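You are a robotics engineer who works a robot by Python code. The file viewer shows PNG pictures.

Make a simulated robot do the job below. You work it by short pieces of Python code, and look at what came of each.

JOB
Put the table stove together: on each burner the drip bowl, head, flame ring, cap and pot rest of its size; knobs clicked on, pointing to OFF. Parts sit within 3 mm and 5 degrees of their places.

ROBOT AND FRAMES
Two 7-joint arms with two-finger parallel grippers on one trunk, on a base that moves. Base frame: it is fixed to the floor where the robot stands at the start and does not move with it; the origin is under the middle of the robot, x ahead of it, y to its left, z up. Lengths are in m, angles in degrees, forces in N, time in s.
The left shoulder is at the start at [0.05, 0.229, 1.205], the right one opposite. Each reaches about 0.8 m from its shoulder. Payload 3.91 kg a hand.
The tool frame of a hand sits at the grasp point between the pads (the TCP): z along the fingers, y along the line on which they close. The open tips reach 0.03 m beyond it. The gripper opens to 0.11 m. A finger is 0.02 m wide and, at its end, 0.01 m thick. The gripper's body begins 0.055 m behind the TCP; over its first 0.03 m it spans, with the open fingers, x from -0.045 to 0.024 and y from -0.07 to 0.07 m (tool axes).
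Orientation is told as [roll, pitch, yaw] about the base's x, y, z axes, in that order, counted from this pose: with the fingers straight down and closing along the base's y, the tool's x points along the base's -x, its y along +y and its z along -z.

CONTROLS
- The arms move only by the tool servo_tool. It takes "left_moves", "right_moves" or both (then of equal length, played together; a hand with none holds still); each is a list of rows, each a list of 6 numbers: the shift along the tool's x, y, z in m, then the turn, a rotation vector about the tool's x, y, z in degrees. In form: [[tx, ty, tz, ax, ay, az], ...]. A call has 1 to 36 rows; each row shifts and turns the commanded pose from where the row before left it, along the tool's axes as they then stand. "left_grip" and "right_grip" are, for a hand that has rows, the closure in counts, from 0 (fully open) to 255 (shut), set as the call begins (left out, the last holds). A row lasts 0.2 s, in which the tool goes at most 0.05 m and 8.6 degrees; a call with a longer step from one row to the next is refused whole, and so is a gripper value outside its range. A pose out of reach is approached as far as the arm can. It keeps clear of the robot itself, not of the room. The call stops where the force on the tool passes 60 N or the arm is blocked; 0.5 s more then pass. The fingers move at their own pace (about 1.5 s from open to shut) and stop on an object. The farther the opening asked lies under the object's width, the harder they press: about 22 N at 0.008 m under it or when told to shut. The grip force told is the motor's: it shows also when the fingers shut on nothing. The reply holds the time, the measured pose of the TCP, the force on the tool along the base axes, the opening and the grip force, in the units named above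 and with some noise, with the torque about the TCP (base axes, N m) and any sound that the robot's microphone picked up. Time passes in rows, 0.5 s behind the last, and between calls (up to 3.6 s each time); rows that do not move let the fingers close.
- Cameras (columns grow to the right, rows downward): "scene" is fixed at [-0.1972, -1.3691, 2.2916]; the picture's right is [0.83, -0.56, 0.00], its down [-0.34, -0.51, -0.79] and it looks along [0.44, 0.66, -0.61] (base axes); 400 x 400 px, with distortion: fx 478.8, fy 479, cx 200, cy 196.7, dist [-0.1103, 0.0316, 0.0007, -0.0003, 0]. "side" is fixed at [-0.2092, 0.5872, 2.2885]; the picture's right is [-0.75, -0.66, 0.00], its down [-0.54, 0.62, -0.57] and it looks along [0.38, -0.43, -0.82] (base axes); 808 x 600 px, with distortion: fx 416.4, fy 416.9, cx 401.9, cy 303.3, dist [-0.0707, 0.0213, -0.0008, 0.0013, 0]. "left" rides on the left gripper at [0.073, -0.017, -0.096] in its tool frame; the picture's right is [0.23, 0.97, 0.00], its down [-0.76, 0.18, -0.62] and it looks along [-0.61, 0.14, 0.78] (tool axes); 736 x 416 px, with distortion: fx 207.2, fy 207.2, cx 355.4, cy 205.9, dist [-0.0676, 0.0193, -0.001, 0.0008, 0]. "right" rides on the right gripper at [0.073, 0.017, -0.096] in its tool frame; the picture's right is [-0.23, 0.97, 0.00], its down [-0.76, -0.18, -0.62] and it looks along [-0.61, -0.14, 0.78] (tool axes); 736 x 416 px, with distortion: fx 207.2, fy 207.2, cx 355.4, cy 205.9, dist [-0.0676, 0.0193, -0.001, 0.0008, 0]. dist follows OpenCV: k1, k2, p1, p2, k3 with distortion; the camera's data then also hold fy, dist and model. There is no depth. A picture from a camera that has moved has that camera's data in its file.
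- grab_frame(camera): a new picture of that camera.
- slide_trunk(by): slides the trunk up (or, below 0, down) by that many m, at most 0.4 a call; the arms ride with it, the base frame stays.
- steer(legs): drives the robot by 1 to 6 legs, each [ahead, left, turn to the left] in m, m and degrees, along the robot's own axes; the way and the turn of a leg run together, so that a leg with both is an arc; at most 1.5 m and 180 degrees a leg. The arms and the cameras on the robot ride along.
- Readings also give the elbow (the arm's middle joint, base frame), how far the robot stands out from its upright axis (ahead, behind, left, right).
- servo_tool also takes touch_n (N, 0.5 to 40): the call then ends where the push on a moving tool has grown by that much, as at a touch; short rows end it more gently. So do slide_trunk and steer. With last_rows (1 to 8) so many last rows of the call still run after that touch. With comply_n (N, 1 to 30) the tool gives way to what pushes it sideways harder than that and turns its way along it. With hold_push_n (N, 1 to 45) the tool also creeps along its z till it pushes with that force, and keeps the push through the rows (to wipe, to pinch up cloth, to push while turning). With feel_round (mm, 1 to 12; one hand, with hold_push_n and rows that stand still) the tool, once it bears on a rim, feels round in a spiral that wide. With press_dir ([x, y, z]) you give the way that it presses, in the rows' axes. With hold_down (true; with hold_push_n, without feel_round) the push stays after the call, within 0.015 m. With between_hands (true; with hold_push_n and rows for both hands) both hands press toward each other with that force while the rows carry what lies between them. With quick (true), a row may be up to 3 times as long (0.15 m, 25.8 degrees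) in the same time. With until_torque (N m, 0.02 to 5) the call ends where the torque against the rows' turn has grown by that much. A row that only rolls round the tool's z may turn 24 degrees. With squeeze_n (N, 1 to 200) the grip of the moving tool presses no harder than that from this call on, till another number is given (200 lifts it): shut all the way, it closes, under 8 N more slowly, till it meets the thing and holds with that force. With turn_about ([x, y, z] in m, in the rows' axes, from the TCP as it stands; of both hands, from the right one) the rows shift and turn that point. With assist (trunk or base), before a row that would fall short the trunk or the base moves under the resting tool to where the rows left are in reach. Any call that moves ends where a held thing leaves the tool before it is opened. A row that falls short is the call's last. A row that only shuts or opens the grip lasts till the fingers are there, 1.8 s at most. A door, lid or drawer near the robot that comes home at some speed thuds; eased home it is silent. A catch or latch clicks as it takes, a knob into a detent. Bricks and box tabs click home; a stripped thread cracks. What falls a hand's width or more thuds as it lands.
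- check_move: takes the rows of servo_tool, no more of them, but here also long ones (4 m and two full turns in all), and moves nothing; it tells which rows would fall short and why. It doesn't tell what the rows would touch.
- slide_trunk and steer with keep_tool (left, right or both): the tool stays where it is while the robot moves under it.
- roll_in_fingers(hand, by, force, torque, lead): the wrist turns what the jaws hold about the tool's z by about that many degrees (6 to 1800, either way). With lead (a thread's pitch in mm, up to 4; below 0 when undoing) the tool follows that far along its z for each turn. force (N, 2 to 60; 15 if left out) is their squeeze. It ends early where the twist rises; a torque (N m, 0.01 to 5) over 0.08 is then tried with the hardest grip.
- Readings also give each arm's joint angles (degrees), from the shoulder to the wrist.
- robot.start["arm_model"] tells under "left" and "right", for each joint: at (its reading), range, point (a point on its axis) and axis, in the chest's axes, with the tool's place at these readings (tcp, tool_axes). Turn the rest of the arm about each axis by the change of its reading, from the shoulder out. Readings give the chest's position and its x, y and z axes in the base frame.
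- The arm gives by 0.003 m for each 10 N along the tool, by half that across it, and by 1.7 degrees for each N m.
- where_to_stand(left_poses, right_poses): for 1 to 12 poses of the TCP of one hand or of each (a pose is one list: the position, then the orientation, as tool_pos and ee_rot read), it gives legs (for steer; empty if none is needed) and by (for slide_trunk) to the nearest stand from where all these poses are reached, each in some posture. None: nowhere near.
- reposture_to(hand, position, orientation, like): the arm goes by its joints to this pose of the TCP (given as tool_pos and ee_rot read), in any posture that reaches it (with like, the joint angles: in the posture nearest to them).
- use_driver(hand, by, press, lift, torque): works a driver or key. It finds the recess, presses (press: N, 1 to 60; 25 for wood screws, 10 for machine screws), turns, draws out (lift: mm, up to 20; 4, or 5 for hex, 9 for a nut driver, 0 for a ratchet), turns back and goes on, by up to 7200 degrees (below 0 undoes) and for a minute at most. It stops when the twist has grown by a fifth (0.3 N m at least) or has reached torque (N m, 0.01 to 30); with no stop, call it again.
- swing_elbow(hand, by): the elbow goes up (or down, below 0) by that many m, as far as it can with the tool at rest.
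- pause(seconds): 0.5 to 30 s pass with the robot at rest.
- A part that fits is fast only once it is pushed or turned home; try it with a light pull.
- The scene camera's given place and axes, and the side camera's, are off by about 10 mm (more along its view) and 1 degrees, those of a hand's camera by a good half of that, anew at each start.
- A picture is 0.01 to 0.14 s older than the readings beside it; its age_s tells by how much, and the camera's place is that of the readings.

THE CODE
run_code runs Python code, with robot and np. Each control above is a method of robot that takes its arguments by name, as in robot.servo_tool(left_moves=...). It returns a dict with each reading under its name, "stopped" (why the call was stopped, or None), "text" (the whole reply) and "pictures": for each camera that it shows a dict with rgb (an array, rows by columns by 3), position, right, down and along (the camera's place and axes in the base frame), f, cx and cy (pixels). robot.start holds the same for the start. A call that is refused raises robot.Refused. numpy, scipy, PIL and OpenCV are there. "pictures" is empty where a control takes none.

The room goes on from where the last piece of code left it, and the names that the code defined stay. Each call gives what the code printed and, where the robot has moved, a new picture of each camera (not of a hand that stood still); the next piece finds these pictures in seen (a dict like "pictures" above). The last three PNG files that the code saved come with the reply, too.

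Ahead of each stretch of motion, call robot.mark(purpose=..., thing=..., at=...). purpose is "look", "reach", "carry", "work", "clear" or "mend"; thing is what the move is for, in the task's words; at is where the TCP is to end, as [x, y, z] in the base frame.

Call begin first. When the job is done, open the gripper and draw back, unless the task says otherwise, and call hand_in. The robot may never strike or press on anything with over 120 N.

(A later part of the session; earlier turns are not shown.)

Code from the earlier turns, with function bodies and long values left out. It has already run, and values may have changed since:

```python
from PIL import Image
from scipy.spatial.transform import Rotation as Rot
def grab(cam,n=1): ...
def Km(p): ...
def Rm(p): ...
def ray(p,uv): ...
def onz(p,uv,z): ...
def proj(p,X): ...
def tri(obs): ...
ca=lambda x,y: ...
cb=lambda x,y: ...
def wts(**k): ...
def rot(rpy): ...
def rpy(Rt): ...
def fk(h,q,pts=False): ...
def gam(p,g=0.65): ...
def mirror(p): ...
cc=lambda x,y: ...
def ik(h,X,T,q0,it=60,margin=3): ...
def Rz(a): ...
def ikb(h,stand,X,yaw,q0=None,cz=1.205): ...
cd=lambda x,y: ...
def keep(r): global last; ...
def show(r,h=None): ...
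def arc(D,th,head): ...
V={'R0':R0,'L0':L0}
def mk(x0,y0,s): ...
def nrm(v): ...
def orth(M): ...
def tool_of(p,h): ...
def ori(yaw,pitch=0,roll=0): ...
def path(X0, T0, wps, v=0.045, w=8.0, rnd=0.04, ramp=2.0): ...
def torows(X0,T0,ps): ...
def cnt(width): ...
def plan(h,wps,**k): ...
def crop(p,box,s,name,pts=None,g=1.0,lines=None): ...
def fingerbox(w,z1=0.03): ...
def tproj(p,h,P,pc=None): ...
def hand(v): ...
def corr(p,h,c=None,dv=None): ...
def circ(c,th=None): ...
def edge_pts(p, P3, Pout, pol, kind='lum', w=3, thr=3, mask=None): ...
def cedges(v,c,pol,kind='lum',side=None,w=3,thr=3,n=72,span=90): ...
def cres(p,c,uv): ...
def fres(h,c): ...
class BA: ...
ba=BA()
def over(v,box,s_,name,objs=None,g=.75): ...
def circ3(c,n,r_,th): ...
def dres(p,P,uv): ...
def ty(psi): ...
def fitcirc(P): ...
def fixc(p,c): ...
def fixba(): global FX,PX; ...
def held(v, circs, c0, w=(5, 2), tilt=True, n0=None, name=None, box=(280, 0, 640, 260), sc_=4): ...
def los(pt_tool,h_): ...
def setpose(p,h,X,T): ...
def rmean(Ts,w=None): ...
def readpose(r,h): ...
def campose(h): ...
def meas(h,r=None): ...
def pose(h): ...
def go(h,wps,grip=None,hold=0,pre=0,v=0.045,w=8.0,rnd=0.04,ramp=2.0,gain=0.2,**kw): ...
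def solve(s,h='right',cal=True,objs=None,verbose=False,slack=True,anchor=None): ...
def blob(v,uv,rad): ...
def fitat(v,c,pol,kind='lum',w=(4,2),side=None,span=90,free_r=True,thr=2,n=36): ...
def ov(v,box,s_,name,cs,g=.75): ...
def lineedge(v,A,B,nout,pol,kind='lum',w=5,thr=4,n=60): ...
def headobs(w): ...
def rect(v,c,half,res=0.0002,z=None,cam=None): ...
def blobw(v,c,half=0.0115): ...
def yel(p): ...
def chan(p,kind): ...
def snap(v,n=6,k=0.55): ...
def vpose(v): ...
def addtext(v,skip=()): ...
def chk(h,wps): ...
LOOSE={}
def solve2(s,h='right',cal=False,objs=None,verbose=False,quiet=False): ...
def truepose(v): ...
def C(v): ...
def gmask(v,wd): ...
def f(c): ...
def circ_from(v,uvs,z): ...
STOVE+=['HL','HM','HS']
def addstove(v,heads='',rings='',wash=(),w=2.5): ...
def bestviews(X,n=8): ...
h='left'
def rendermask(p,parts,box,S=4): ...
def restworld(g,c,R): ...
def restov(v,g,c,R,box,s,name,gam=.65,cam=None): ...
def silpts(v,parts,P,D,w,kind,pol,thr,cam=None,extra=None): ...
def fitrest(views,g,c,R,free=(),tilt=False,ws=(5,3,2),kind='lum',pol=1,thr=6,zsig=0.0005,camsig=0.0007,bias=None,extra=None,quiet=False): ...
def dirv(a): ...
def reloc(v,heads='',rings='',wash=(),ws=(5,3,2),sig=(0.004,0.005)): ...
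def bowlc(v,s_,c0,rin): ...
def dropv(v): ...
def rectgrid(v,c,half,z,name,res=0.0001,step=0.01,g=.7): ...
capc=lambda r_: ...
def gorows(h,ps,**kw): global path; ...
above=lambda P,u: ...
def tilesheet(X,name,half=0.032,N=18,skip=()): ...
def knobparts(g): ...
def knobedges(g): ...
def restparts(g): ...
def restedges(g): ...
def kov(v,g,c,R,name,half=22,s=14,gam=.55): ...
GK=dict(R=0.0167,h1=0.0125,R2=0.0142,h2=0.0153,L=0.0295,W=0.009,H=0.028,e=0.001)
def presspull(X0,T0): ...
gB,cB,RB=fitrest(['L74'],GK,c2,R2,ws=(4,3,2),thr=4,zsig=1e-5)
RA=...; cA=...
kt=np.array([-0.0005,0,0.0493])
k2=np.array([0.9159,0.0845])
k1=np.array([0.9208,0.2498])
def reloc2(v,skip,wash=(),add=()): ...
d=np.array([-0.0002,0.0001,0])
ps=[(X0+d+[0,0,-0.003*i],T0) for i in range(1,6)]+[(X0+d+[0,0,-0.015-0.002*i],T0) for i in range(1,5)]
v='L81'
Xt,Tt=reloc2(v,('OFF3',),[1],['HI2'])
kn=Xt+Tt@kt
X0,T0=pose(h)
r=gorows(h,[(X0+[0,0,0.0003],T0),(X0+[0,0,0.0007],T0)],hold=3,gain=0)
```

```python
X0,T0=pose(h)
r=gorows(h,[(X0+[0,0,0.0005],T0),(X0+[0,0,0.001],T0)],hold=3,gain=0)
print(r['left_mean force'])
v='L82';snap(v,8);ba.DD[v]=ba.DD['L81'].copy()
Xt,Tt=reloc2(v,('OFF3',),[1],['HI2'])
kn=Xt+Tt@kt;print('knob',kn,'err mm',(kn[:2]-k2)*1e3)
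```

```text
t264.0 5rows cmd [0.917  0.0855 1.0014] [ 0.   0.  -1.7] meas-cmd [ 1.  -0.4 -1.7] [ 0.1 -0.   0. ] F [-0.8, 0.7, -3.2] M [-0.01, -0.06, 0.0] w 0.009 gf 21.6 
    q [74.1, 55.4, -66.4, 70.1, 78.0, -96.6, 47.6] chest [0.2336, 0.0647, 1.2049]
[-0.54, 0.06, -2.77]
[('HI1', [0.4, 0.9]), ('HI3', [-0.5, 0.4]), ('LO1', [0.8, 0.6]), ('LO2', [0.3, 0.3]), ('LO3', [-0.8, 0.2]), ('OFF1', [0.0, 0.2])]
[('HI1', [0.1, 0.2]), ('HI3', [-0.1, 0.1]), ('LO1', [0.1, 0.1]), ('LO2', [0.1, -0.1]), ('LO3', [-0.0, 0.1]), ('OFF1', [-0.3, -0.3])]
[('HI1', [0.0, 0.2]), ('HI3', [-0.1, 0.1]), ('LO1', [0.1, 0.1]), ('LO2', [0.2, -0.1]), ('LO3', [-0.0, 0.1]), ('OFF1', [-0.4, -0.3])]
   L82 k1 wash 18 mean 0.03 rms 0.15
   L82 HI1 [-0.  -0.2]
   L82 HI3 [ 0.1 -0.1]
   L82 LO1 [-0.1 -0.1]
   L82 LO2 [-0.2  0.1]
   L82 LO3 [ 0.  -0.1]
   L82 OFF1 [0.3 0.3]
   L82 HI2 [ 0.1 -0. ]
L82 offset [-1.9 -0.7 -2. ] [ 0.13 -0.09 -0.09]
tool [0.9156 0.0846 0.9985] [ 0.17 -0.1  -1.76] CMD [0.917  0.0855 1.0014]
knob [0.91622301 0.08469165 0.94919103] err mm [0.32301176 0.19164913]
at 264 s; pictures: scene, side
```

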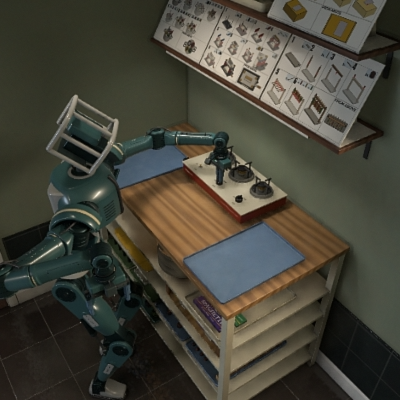

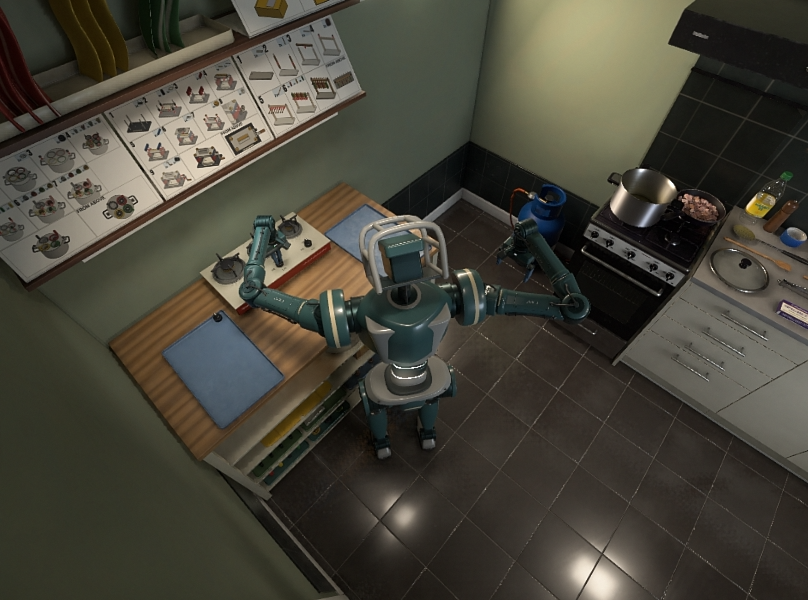

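```python
print({k:np.round(ba.par[k],4) for k in list(ba.par)[:60]} if isinstance(ba.par,dict) else type(ba.par))
for vv in ('L74','L75','L76'):
    gA,cA2,RA2=fitrest([vv],GK,cA,RA,ws=(6,4,3,2),thr=4,zsig=1e-5)
gA,cA2,RA2=fitrest(['L74','L75'],GK,cA,RA,ws=(4,3,2),thr=4,zsig=0.003)
X0,T0=pose(h)
XA=np.array([0.9385,0.4105,0.96])
wps=[(X0+[0,0,0.048],T0),(np.array([0.93,0.375,1.05]),ori(2)),(XA+[0,0,0.03],ori(2.7)),(XA,ori(2.7))]
print(chk(h,wps+[(XA-[0,0,0.03],ori(2.7))]))
```

```text
{'bowlL.x': np.float64(0.6356), 'bowlL.y': np.float64(0.4953), 'bowlL.hole.z': np.float64(0.884), 'bowlL.hole.r': np.float64(0.0167), 'bowlL.rim.z': np.float64(0.8963), 'bowlL.rim.r': np.float64(0.0664), 'bowlM.x': np.float64(0.8324), 'bowlM.y': np.float64(0.4666), 'bowlM.hole.z': np.float64(0.8844), 'bowlM.hole.r': np.float64(0.0152), 'bowlM.rim.z': np.float64(0.8966), 'bowlM.rim.r': np.float64(0.0588), 'bowlS.x': np.float64(0.7653), 'bowlS.y': np.float64(0.5997), 'bowlS.hole.z': np.float64(0.8857), 'bowlS.hole.r': np.float64(0.0133), 'bowlS.rim.z': np.float64(0.8978), 'bowlS.rim.r': np.float64(0.0497), 'bowlL2.x': np.float64(0.6839), 'bowlL2.y': np.float64(0.4695), 'bowlL2.hole.z': np.float64(0.8842), 'bowlL2.hole.r': np.float64(0.0168), 'bowlL2.rim.z': np.float64(0.8965), 'bowlL2.rim.r': np.float64(0.0661), 'stBL.x': np.float64(1.143), 'stBL.y': np.float64(0.3376), 'stBL.z': np.float64(0.9461), 'stFL.x': np.float64(0.8709), 'stFL.y': np.float64(0.344), 'stFL.z': np.float64(0.9415), 'bL.x': np.float64(1.0511), 'bL.y': np.float64(0.2462), 'bL.top.z': np.float64(0.9619), 'bL.top.r': np.float64(0.012), 'tubeL.x': np.float64(1.051), 'tubeL.y': np.float64(0.2463), 'tubeL.z': np.float64(0.9631), 'HI1.x': np.float64(0.922), 'HI1.y': np.float64(0.2845), 'HI1.z': np.float64(0.9461), 'LO1.x': np.float64(0.8894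), 'LO1.y': np.float64(0.2508), 'LO1.z': np.float64(0.9461), 'hL.x': np.float64(0.8802), 'hL.y': np.float64(0.6045), 'hL.dark.z': np.float64(0.9097), 'hL.dark.r': np.float64(0.0139), 'hL.disc.z': np.float64(0.9025), 'hL.disc.r': np.float64(0.0256), 'hM.x': np.float64(0.571), 'hM.y': np.float64(0.6095), 'hM.dark.z': np.float64(0.9106), 'hM.dark.r': np.float64(0.0101), 'hM.disc.z': np.float64(0.9042), 'hM.disc.r': np.float64(0.0218), 'hS.x': np.float64(0.9433), 'hS.y': np.float64(0.59), 'hS.dark.z': np.float64(0.9102), 'hS.dark.r': np.float64(0.0068), 'hS.disc.z': np.float64(0.9031)}
c [0.938  0.4113 0.881 ] rpy [0.   0.   2.78] {} n [99] med 0.13 bias 0.54 dv [[0.0, -0.0, 0.0]]
c [0.938  0.4108 0.881 ] rpy [0.  0.  2.4] {} n [90] med 0.11 bias 0.76 dv [[0.0, -0.0, 0.0]]
c [0.9378 0.411  0.881 ] rpy [0.   0.   1.73] {} n [85] med 0.13 bias 0.76 dv [[0.0, 0.0, 0.0]]
c [0.9384 0.4111 0.8825] rpy [0.   0.   2.47] {} n [101, 87] med 0.13 bias 0.35 dv [[-0.1, 0.2, -0.2], [0.1, -0.2, 0.3]]
every row is in reach
at 264 s; pictures: scene, side
```

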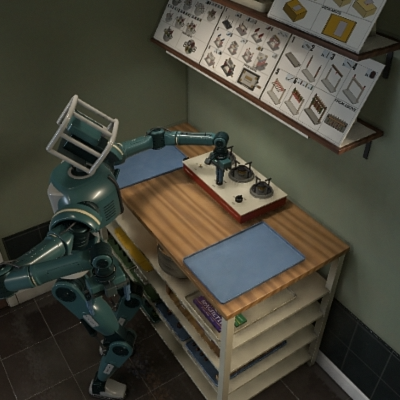

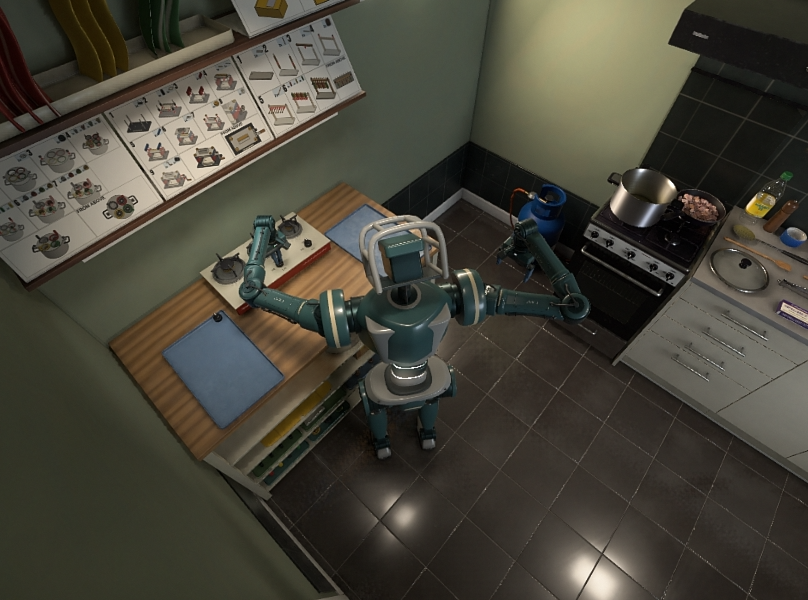

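```python
robot.mark(purpose='clear',thing='knob',at=X0.round(4).tolist())
go(h,[],grip=cnt(0.034),hold=1)
robot.mark(purpose='reach',thing='knob',at=(XA-[0,0,0.03]).round(4).tolist())
go(h,wps,rnd=0.03,ramp=2.5,hold=2)
v='L83';snap(v,8)
X,T=vpose(v)
g2,c2,R2=fitrest([v],GK,[0.938,0.411,0.881],RA,ws=(8,5,3,2),thr=4,zsig=1e-5)
print('in tool',T.T@(c2-X),rpy(T))
kov(v,GK,c2,R2,'a.png',50,10);
```

```text
t264.8 1rows cmd [0.917  0.0855 1.0014] [ 0.   0.  -1.7] meas-cmd [ 0.9 -0.6 -0.9] [ 0. -0.  0.] F [-0.3, -0.5, 0.7] M [-0.03, -0.01, -0.02] w 0.034 gf 0.0 
    q [74.2, 55.4, -66.4, 70.0, 78.0, -96.8, 47.5] chest [0.2334, 0.0647, 1.205]
t267.7 14rows cmd [0.939  0.4102 0.9595] [-0.  -0.   2.7] meas-cmd [ 2.5 -1.3 -2.6] [-0.2 -0.2  0.2] F [0.3, 0.1, 0.5] M [-0.04, -0.01, -0.03] w 0.034 gf 0.1 
    q [58.8, 82.0, -63.8, 52.4, 89.7, -83.5, 9.5] chest [0.2333, 0.0647, 1.205]
c [0.9401 0.4096 0.881 ] rpy [ 0.    0.   23.23] {} n [81] med 0.14 bias 0.42 dv [[0.0, -0.0, 0.0]]
in tool [1.98090515e-04 8.06939748e-05 7.73266405e-02] [-0.1173881  -0.14441583  2.83947501]
at 268 s; pictures: scene, left, side, a.png
```

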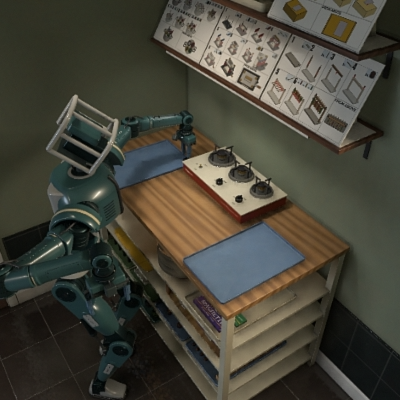

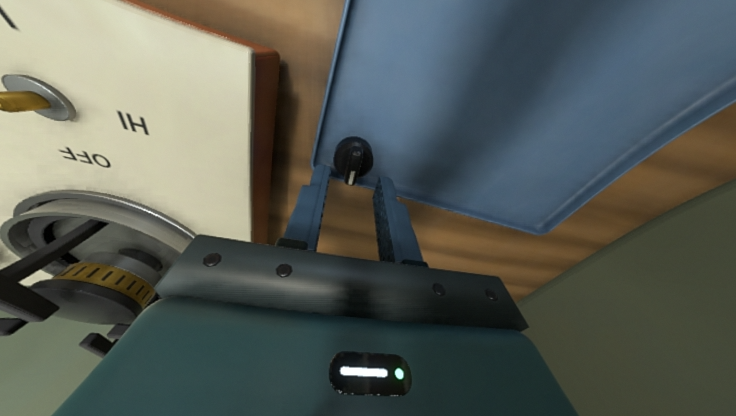

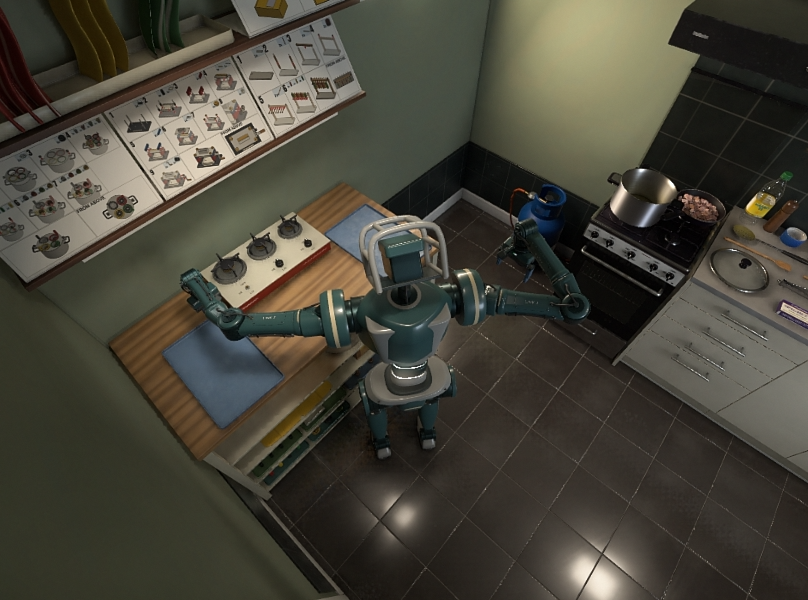

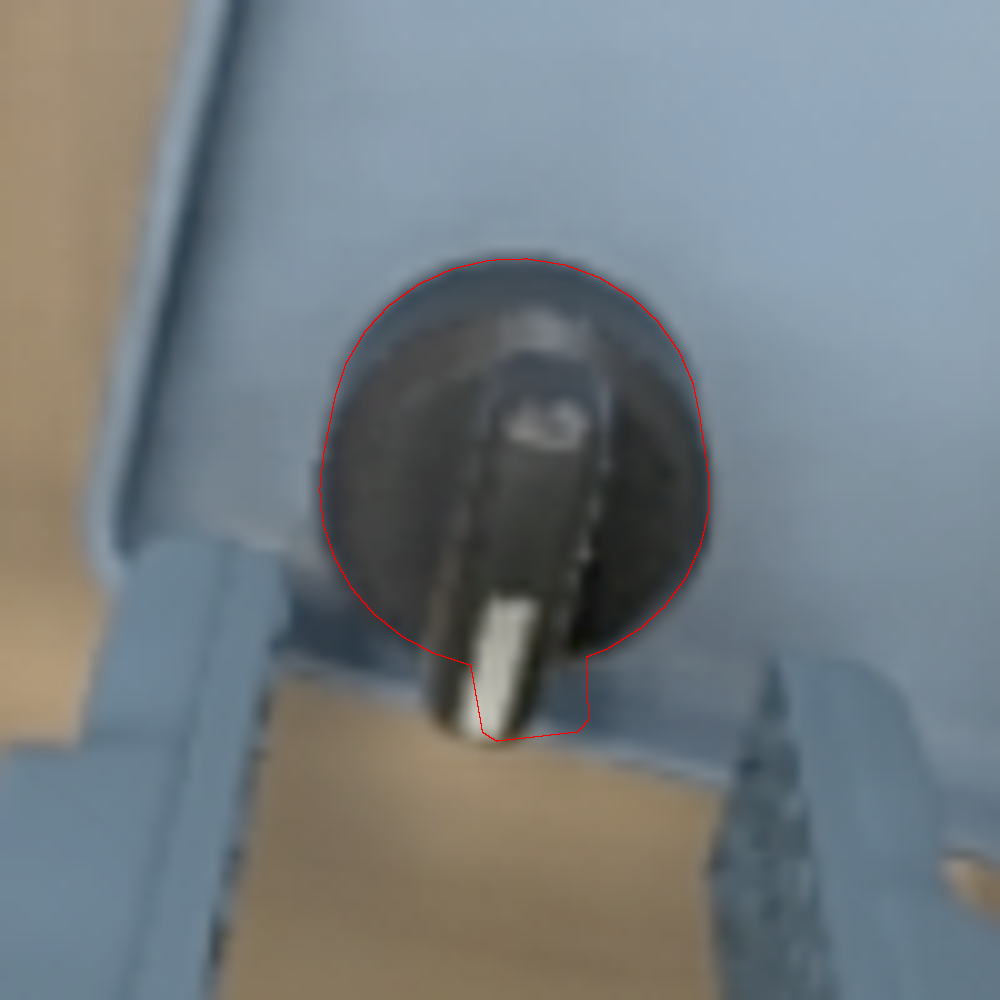

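```python
g2,c2,R2=fitrest([v],GK,c2,RA,ws=(2.5,2,1.5),thr=4,zsig=1e-5)
print('in tool',T.T@(c2-X))
g2,c2b,R2b=fitrest([v],GK,c2,R2,ws=(2,1.5),thr=4,zsig=0.01,bias=0.2)
print('in tool free z',T.T@(c2b-X))
X4,T4=vpose('L74');_,cb,_=fitrest(['L74'],GK,cB,RB,ws=(2,1.5),thr=4,zsig=0.01,bias=0.2);print('B free z',T4.T@(cb-X4))
X4,T4=vpose('L75');_,cb,_=fitrest(['L75'],GK,cB,RB,ws=(2,1.5),thr=4,zsig=0.01,bias=0.2);print('B free z',T4.T@(cb-X4))
kov(v,GK,c2,R2,'a.png',50,10);
# stove-based check of the hand's height
ba.DD[v]=np.r_[-0.002,0,-0.001,0,0,0]
try:
    LOOSE[v]=[0.004,0.005]
    for w in (6,3,2):
        ba.co=[o for o in ba.co if o[0]!=v];ba.po=[o for o in ba.po if o[0]!=v]
        addtext(v)
        ba.obs(v,'k1','wash',1,'lum',w=w,side='near',span=70,thr=3,n=48)
        ba.solve(objs=STOVE,verbose=[v] if w==2 else [],quiet=True)
    print(truepose(v)[0],X)
except Exception as e: print(e)
```

```text
c [0.9401 0.4096 0.881 ] rpy [0.   0.   4.68] {} n [90] med 0.12 bias 0.39 dv [[0.0, 0.0, 0.0]]
in tool [1.79226801e-04 7.84857714e-05 7.73265352e-02]
c [0.9393 0.4093 0.8829] rpy [0.   0.   4.68] {} n [89] med 0.12 bias 0.2 dv [[0.0, -0.0, 0.0]]
in tool free z [ 0.00102204 -0.00011092  0.07538019]
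c [0.9348 0.4827 0.8819] rpy [  0.    -0.   109.68] {} n [85] med 0.09 bias 0.2 dv [[-0.0, -0.0, 0.0]]
B free z [-3.87800135e-03 -1.58704820e-05  7.78123812e-02]
c [0.9346 0.4825 0.8814] rpy [  0.    -0.   109.84] {} n [58] med 0.11 bias 0.2 dv [[-0.0, 0.0, 0.0]]
B free z [-0.00066213  0.00030885  0.04843036]
[('HI1', [-2.3, 0.2]), ('OFF1', [-2.5, 0.3])]
[('HI1', [0.1, -0.1]), ('OFF1', [-0.0, -0.1])]
[('HI1', [0.2, -0.1]), ('OFF1', [0.0, -0.1])]
   L83 k1 wash 18 mean 0.11 rms 0.29
   L83 HI1 [-0.2 -0.1]
   L83 OFF1 [-0.2 -0. ]
L83 offset [-1.9  0.8 -1.4] [ 0.12 -0.05 -0.06]
[0.93816364 0.41041745 0.95696865] [0.94009948 0.40964718 0.9583269 ]
at 268 s; pictures: a.png
```

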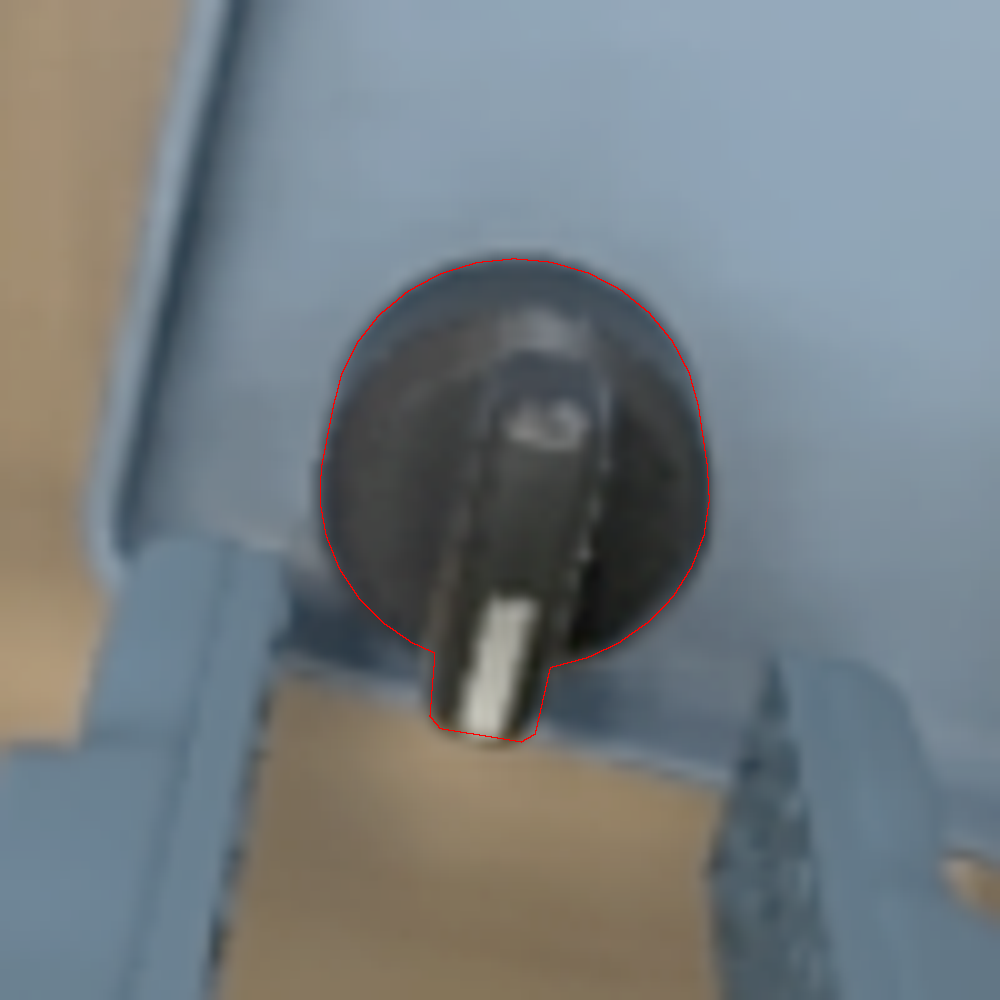

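```python
X0,T0=pose(h)
Xg=np.array([0.9390,0.4099,0.9318])
go(h,[(Xg,ori(2.7))],v=0.02,ramp=1.5,hold=2)
v='L84';snap(v,8)
X,T=vpose(v)
g3,c3,R3=fitrest([v],GK,c2,RA,ws=(4,3,2,1.5),thr=4,zsig=0.01,bias=0.2)
print('in tool',T.T@(c3-X),rpy(T))
kov(v,GK,c3,R3,'a.png',50,10);
crop(V['L83'],(0,50,110,140),8,'b.png')
```

```text
t268.8 5rows cmd [0.9396 0.41   0.9318] [-0.  -0.   2.7] meas-cmd [2.9 0.3 0.2] [-0.2 -0.2  0.2] F [-0.3, 0.5, -0.4] M [0.04, 0.0, 0.0] w 0.034 gf 0.3 
    q [55.8, 80.4, -64.6, 50.3, 91.4, -79.9, 8.5] chest [0.2334, 0.0647, 1.205]
c [0.9396 0.4097 0.8815] rpy [0.   0.   3.34] {} n [64] med 0.1 bias 0.2 dv [[0.0, -0.0, 0.0]]
in tool [ 0.00140549 -0.00016254  0.05045006] [-0.12344119 -0.13951927  2.81729563]
at 269 s; pictures: scene, left, side, a.png, b.png
```

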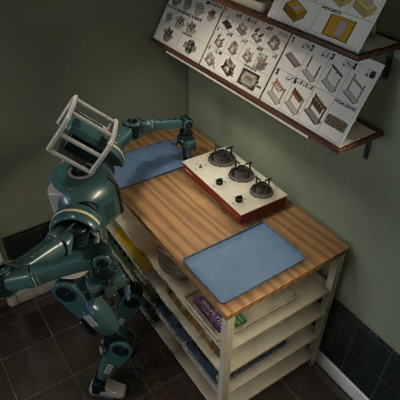

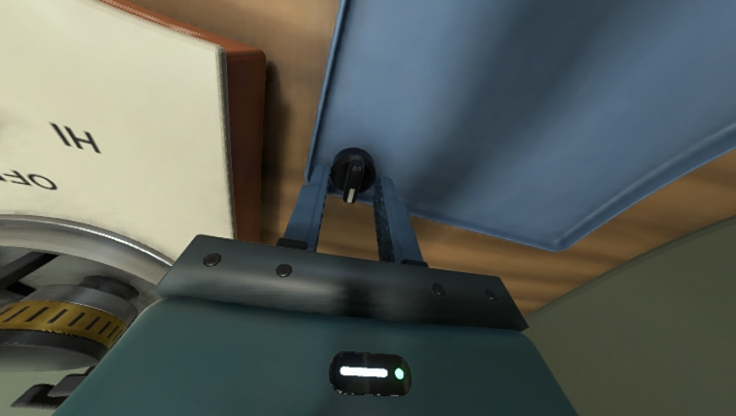

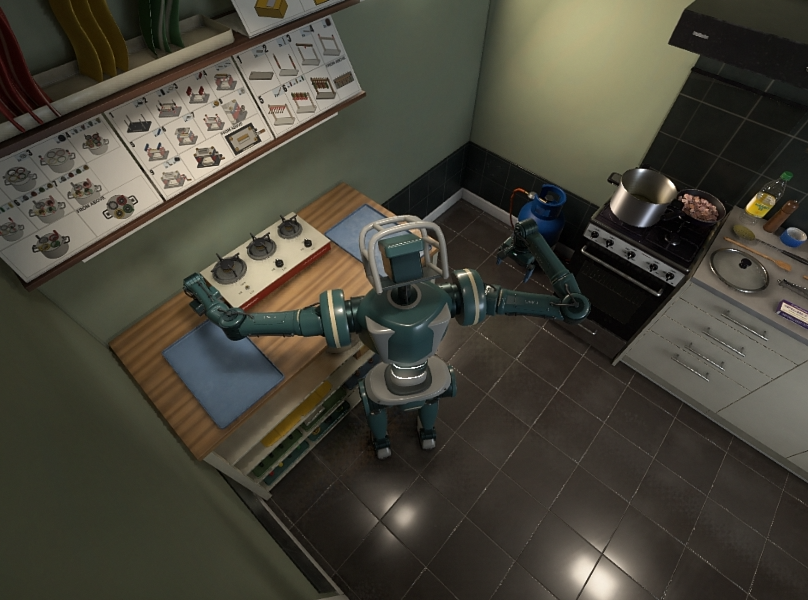

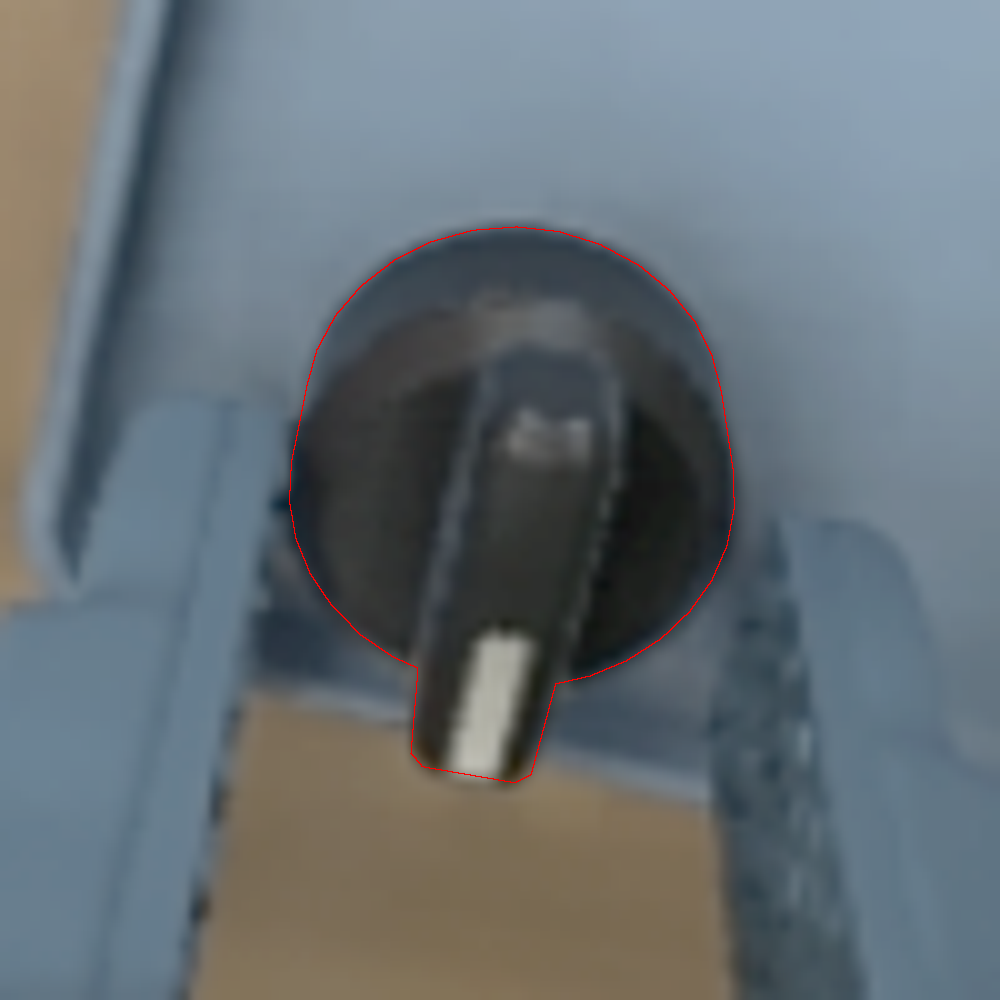

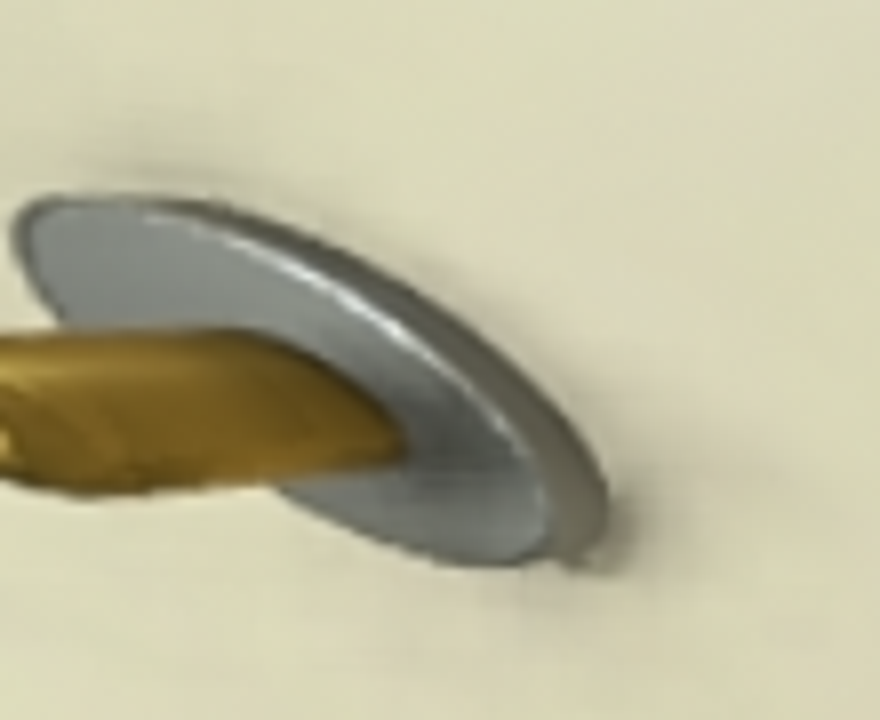

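```python
go(h,[],grip=255,hold=2)
v='L85';snap(v,8)
X,T=vpose(v)
kt0=np.array([0.0014,-0.0002,0.0506])
c0=X+T@kt0
g3,c3,R3=fitrest([v],GK,c0,R3,ws=(2.5,2,1.5),thr=4,zsig=1e-5,bias=0.2)
kt=T.T@(c3-X);print('kt',kt,rpy(T))
kov(v,GK,c3,Rot.from_euler('z',2.8,degrees=True).as_matrix(),'a.png',50,10);
X0,T0=pose(h)
Tp=ori(-1.75)
Xp=np.r_[k1,0.967]-Tp@kt+[0.0015,0.0007,0.001]
wps=[(X0+[0,0,0.05],T0),(np.array([0.932,0.385,1.042]),ori(1)),(np.array([Xp[0],Xp[1]+0.01,1.042]),Tp),(Xp,Tp)]
print(Xp,chk(h,wps))
```

```text
t269.8 2rows cmd [0.9396 0.41   0.9318] [-0.  -0.   2.7] meas-cmd [2.3 0.3 0.3] [-0.1 -0.1  0.2] F [0.2, 0.0, 0.3] M [0.0, -0.01, -0.05] w 0.0088 gf 22.1 
    q [55.8, 80.4, -64.5, 50.3, 91.4, -79.9, 8.5] chest [0.2333, 0.0647, 1.205]
c [0.9395 0.4101 0.8814] rpy [0.   0.   1.83] {} n [33] med 0.04 bias 0.2 dv [[0.0, 0.0, -0.0]]
kt [0.00146599 0.00014799 0.05059929] [-0.09828454 -0.11449156  2.81950923]
[0.92376079 0.25030731 1.01859929] every row is in reach
at 270 s; pictures: scene, left, side, a.png
```

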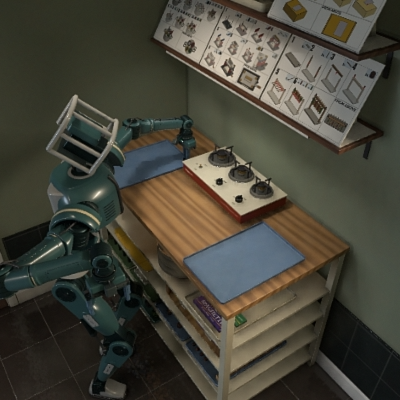

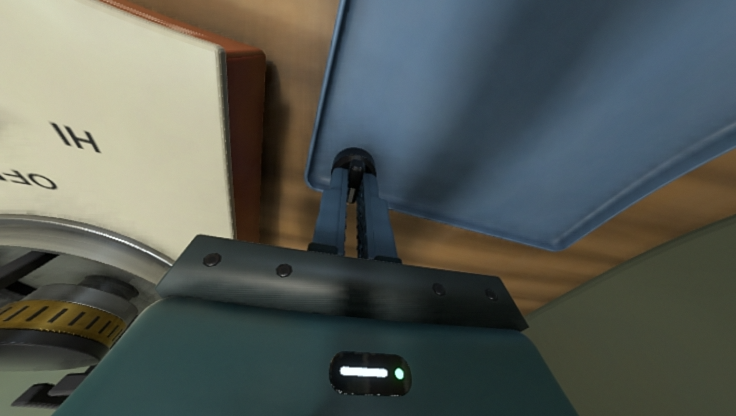

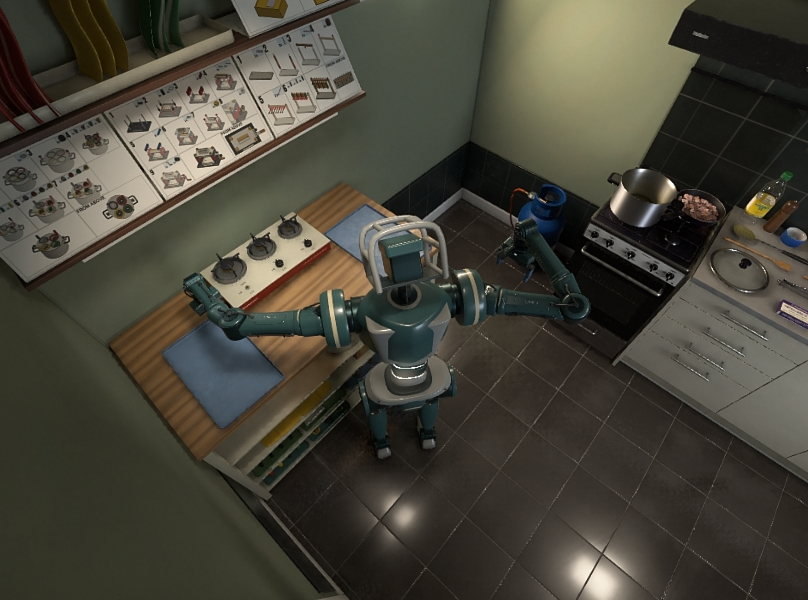

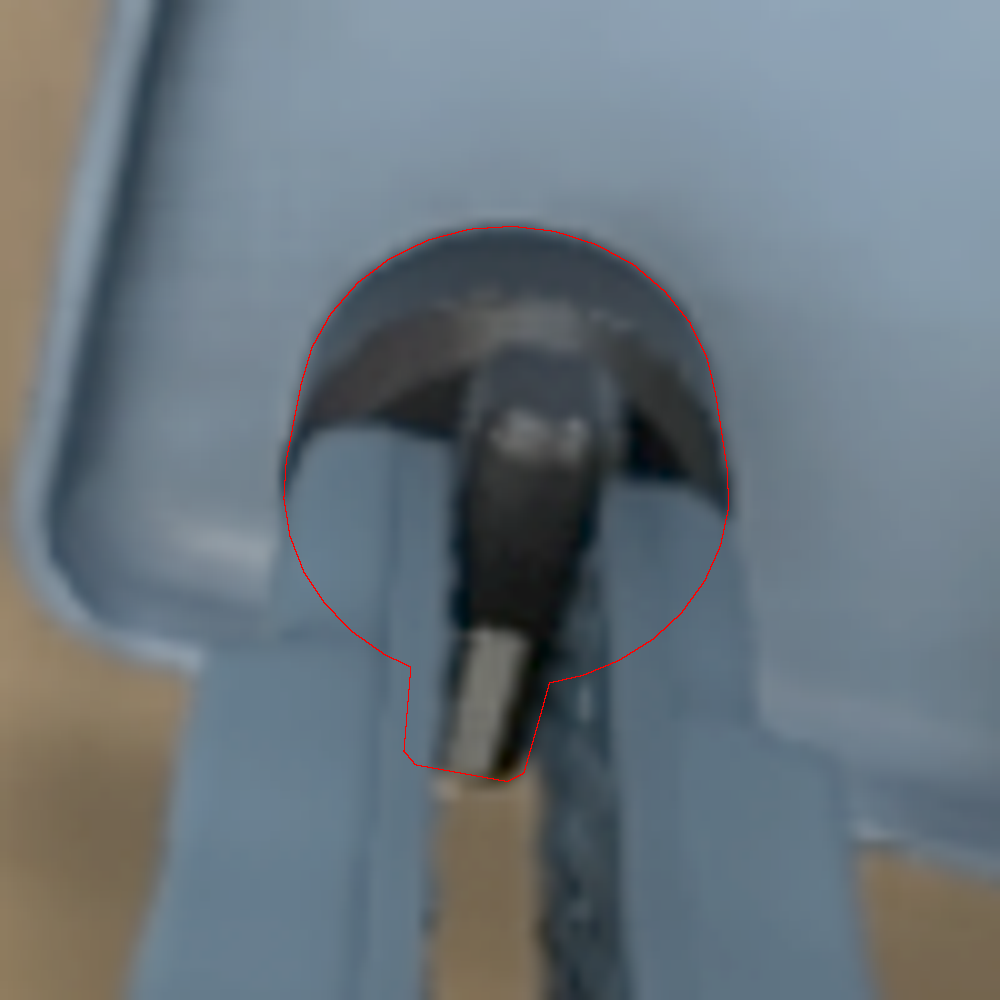

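```python
Xp=np.r_[k1,0.967]-Tp@kt+[0.001,0.0005,0.001]
wps=[(X0+[0,0,0.05],T0),(np.array([0.932,0.385,1.042]),ori(1)),(np.array([Xp[0],Xp[1]+0.01,1.042]),Tp),(Xp,Tp)]
robot.mark(purpose='carry',thing='knob',at=(Xp+[0,0,-0.017]).round(4).tolist())
go(h,wps,rnd=0.03,ramp=2.5,hold=2,v=0.04)
v='L86';snap(v,8)
ba.DD[v]=np.r_[-0.002,0,-0.001,0,0,0]
Image.fromarray(np.clip(V[v]['rgb'],0,255).astype(np.uint8)).resize((1472,832)).save('d.png')
Xt,Tt=reloc2(v,('OFF3','OFF2','HI3'),[],['HI1'])
kn=Xt+Tt@kt;print('knob',kn,'err mm',(kn[:2]-k1)*1e3)
a=kov(v,GK,kn,Rot.from_euler('z',-1.8,degrees=True).as_matrix(),'a.png',50,10)
```

```text
t272.1 11rows cmd [0.9233 0.2498 1.0186] [ 0.  -0.  -1.8] meas-cmd [-0.  -1.5 -0.2] [ 0.1 -0.  -0.1] F [0.1, 0.1, -0.3] M [0.0, -0.03, -0.01] w 0.0088 gf 22.5 
    q [67.5, 75.5, -60.3, 73.7, 82.4, -96.0, 31.7] chest [0.2335, 0.0647, 1.2062]
[('HI2', [-0.1, 0.1]), ('LO1', [1.0, -0.1]), ('LO2', [-0.8, -0.3])]
[('HI2', [0.1, 0.1]), ('LO1', [0.1, 0.0]), ('LO2', [-0.1, -0.0])]
[('HI2', [0.1, 0.1]), ('LO1', [0.1, 0.0]), ('LO2', [-0.1, -0.0])]
   L86 HI2 [-0.1 -0.1]
   L86 LO1 [-0.1 -0. ]
   L86 LO2 [0.1 0. ]
   L86 HI1 [0.1 0.1]
L86 offset [-1.6 -0.7 -1.7] [ 0.11 -0.02 -0.03]
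tool [0.9217 0.2485 1.0168] [ 0.15 -0.03 -1.86] CMD [0.9233 0.2498 1.0186]
knob [0.92023987 0.24879839 0.96618089] err mm [-0.56013106 -1.00160771]
at 272 s; pictures: scene, left, side, d.png, a.png
```

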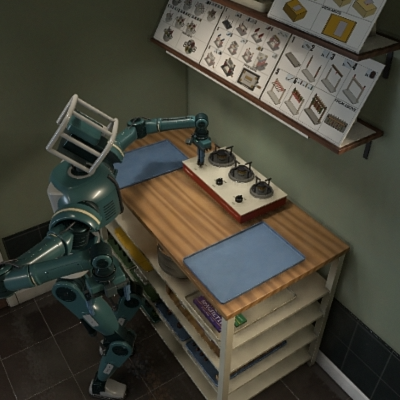

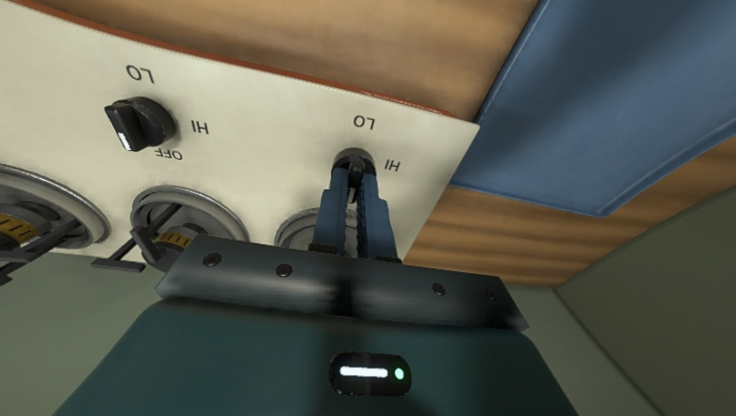

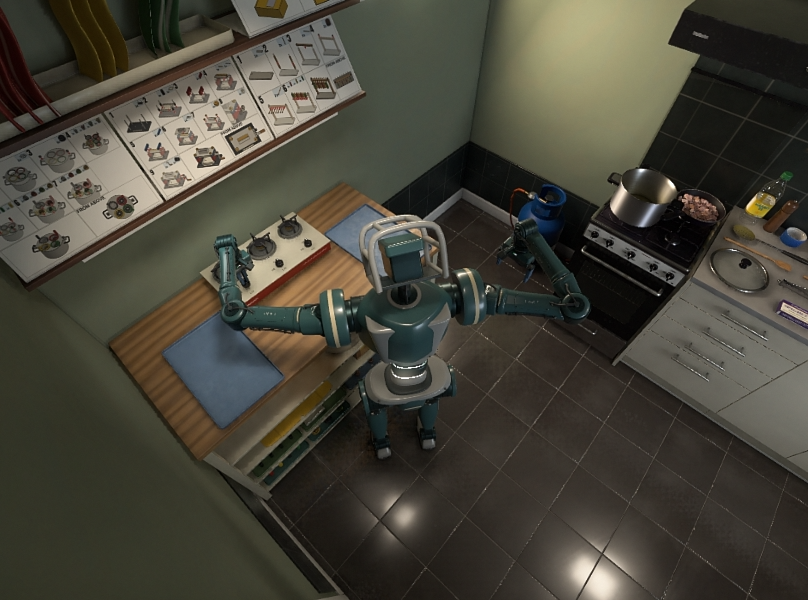

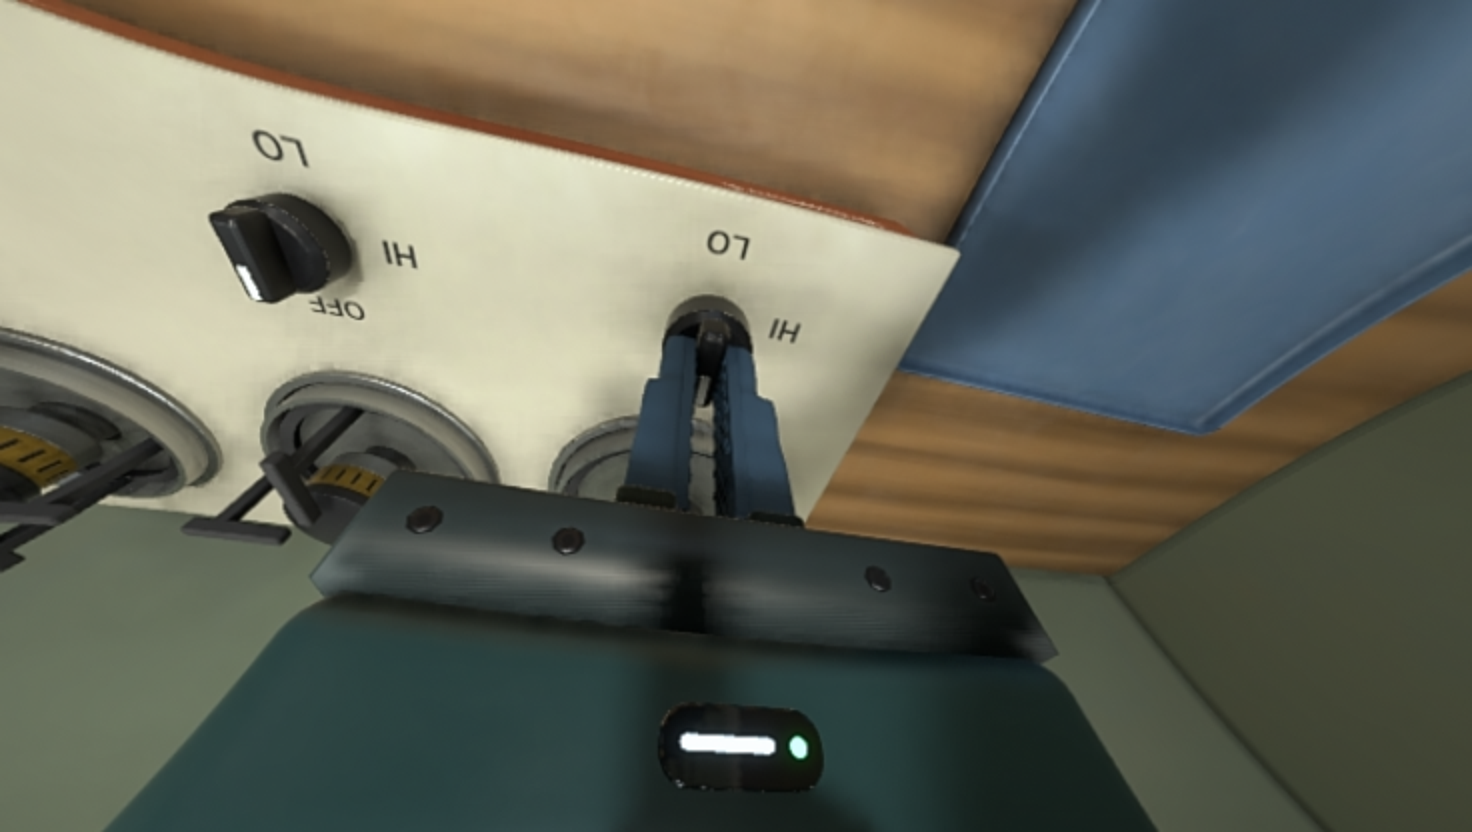

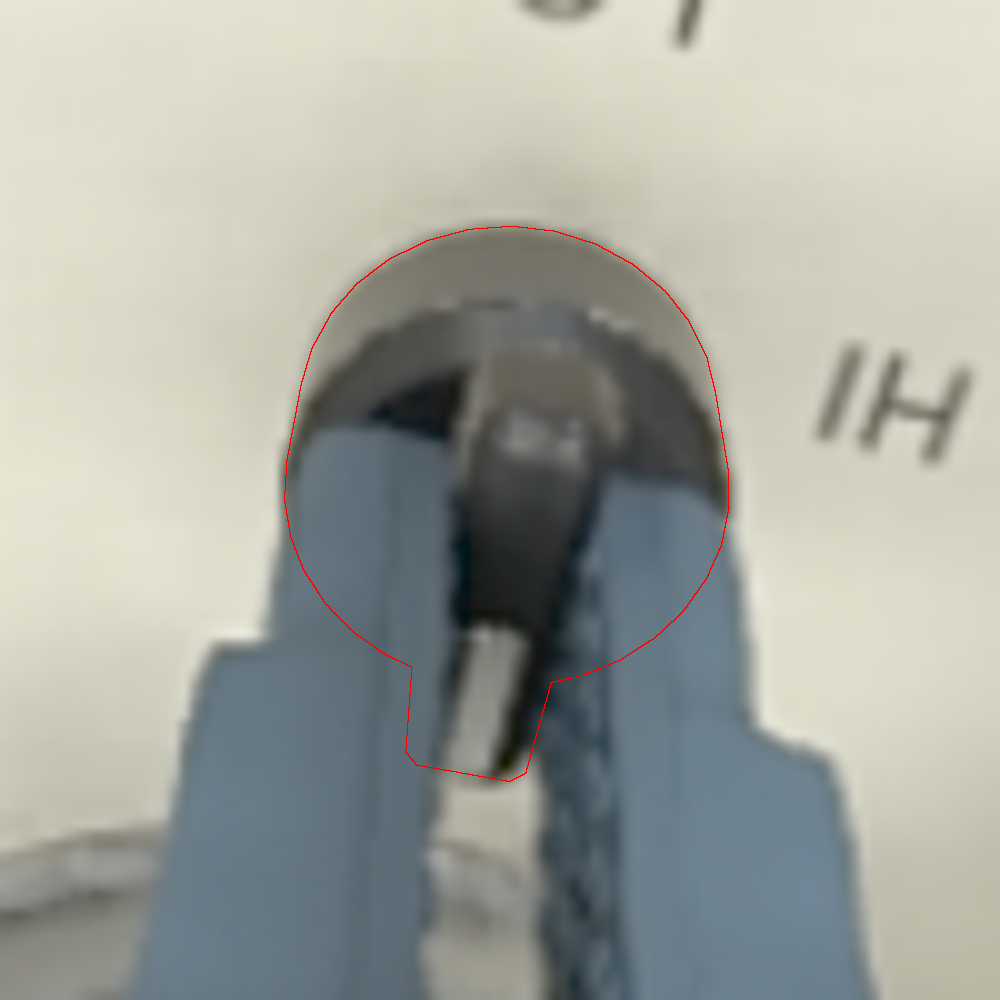

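```python
X0,T0=pose(h);T1=ori(-1.7)
d=np.array([0.0007,0.0009,0])
ps=[(X0+d+[0,0,-0.0003],T1),(X0+d+[0,0,-0.0012],T1)]+[(X0+d+[0,0,-0.0012-0.003*i],T1) for i in range(1,5)]+[(X0+d+[0,0,-0.0132-0.002*i],T1) for i in range(1,6)]
r=gorows(h,ps,touch_n=8,hold=2)
v='L87';snap(v,8);ba.DD[v]=ba.DD['L86'].copy()
Xt,Tt=reloc2(v,('OFF3','OFF2','HI3'),[],['HI1'])
kn=Xt+Tt@kt;print('knob',kn,'err mm',(kn[:2]-k1)*1e3,r.get('left_mean force'))
a=kov(v,GK,kn,Rot.from_euler('z',-1.8,degrees=True).as_matrix(),'a.png',50,10)
```

```text
t275.1 13rows cmd [0.924  0.2507 1.0009] [ 0.   0.  -1.7] meas-cmd [ 0.8 -0.5 -0. ] [ 0.1 -0.1 -0.1] F [-0.2, -0.3, 3.0] M [-0.04, -0.03, 0.02] w 0.0088 gf 21.7 
    q [65.2, 75.5, -60.7, 73.3, 82.6, -93.2, 31.4] chest [0.2332, 0.0646, 1.2061]
    ['heard: snap', "stopped in row 12 (left hand): the force on the tool changed by as much as was asked; the commanded pose now lies on the row's line, as far along as the tool got"]
[('HI2', [0.5, 0.7]), ('LO1', [-0.1, 0.6]), ('LO2', [0.9, 1.1])]
[('HI2', [0.0, 0.1]), ('LO1', [0.2, 0.0]), ('LO2', [-0.0, 0.0])]
[('HI2', [0.0, 0.1]), ('LO1', [0.2, 0.0]), ('LO2', [-0.0, 0.0])]
   L87 HI2 [-0.  -0.1]
   L87 LO1 [-0.2 -0. ]
   L87 LO2 [ 0. -0.]
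   L87 HI1 [0.1 0.1]
L87 offset [-2.1 -0.6 -1.3] [ 0.13 -0.02 -0.06]
tool [0.9223 0.2498 0.9996] [ 0.18 -0.07 -1.8 ] CMD [0.924  0.2507 1.0009]
knob [0.92089339 0.25011262 0.94896314] err mm [0.09339261 0.31261926] None
at 275 s; pictures: scene, left, side, a.png
```

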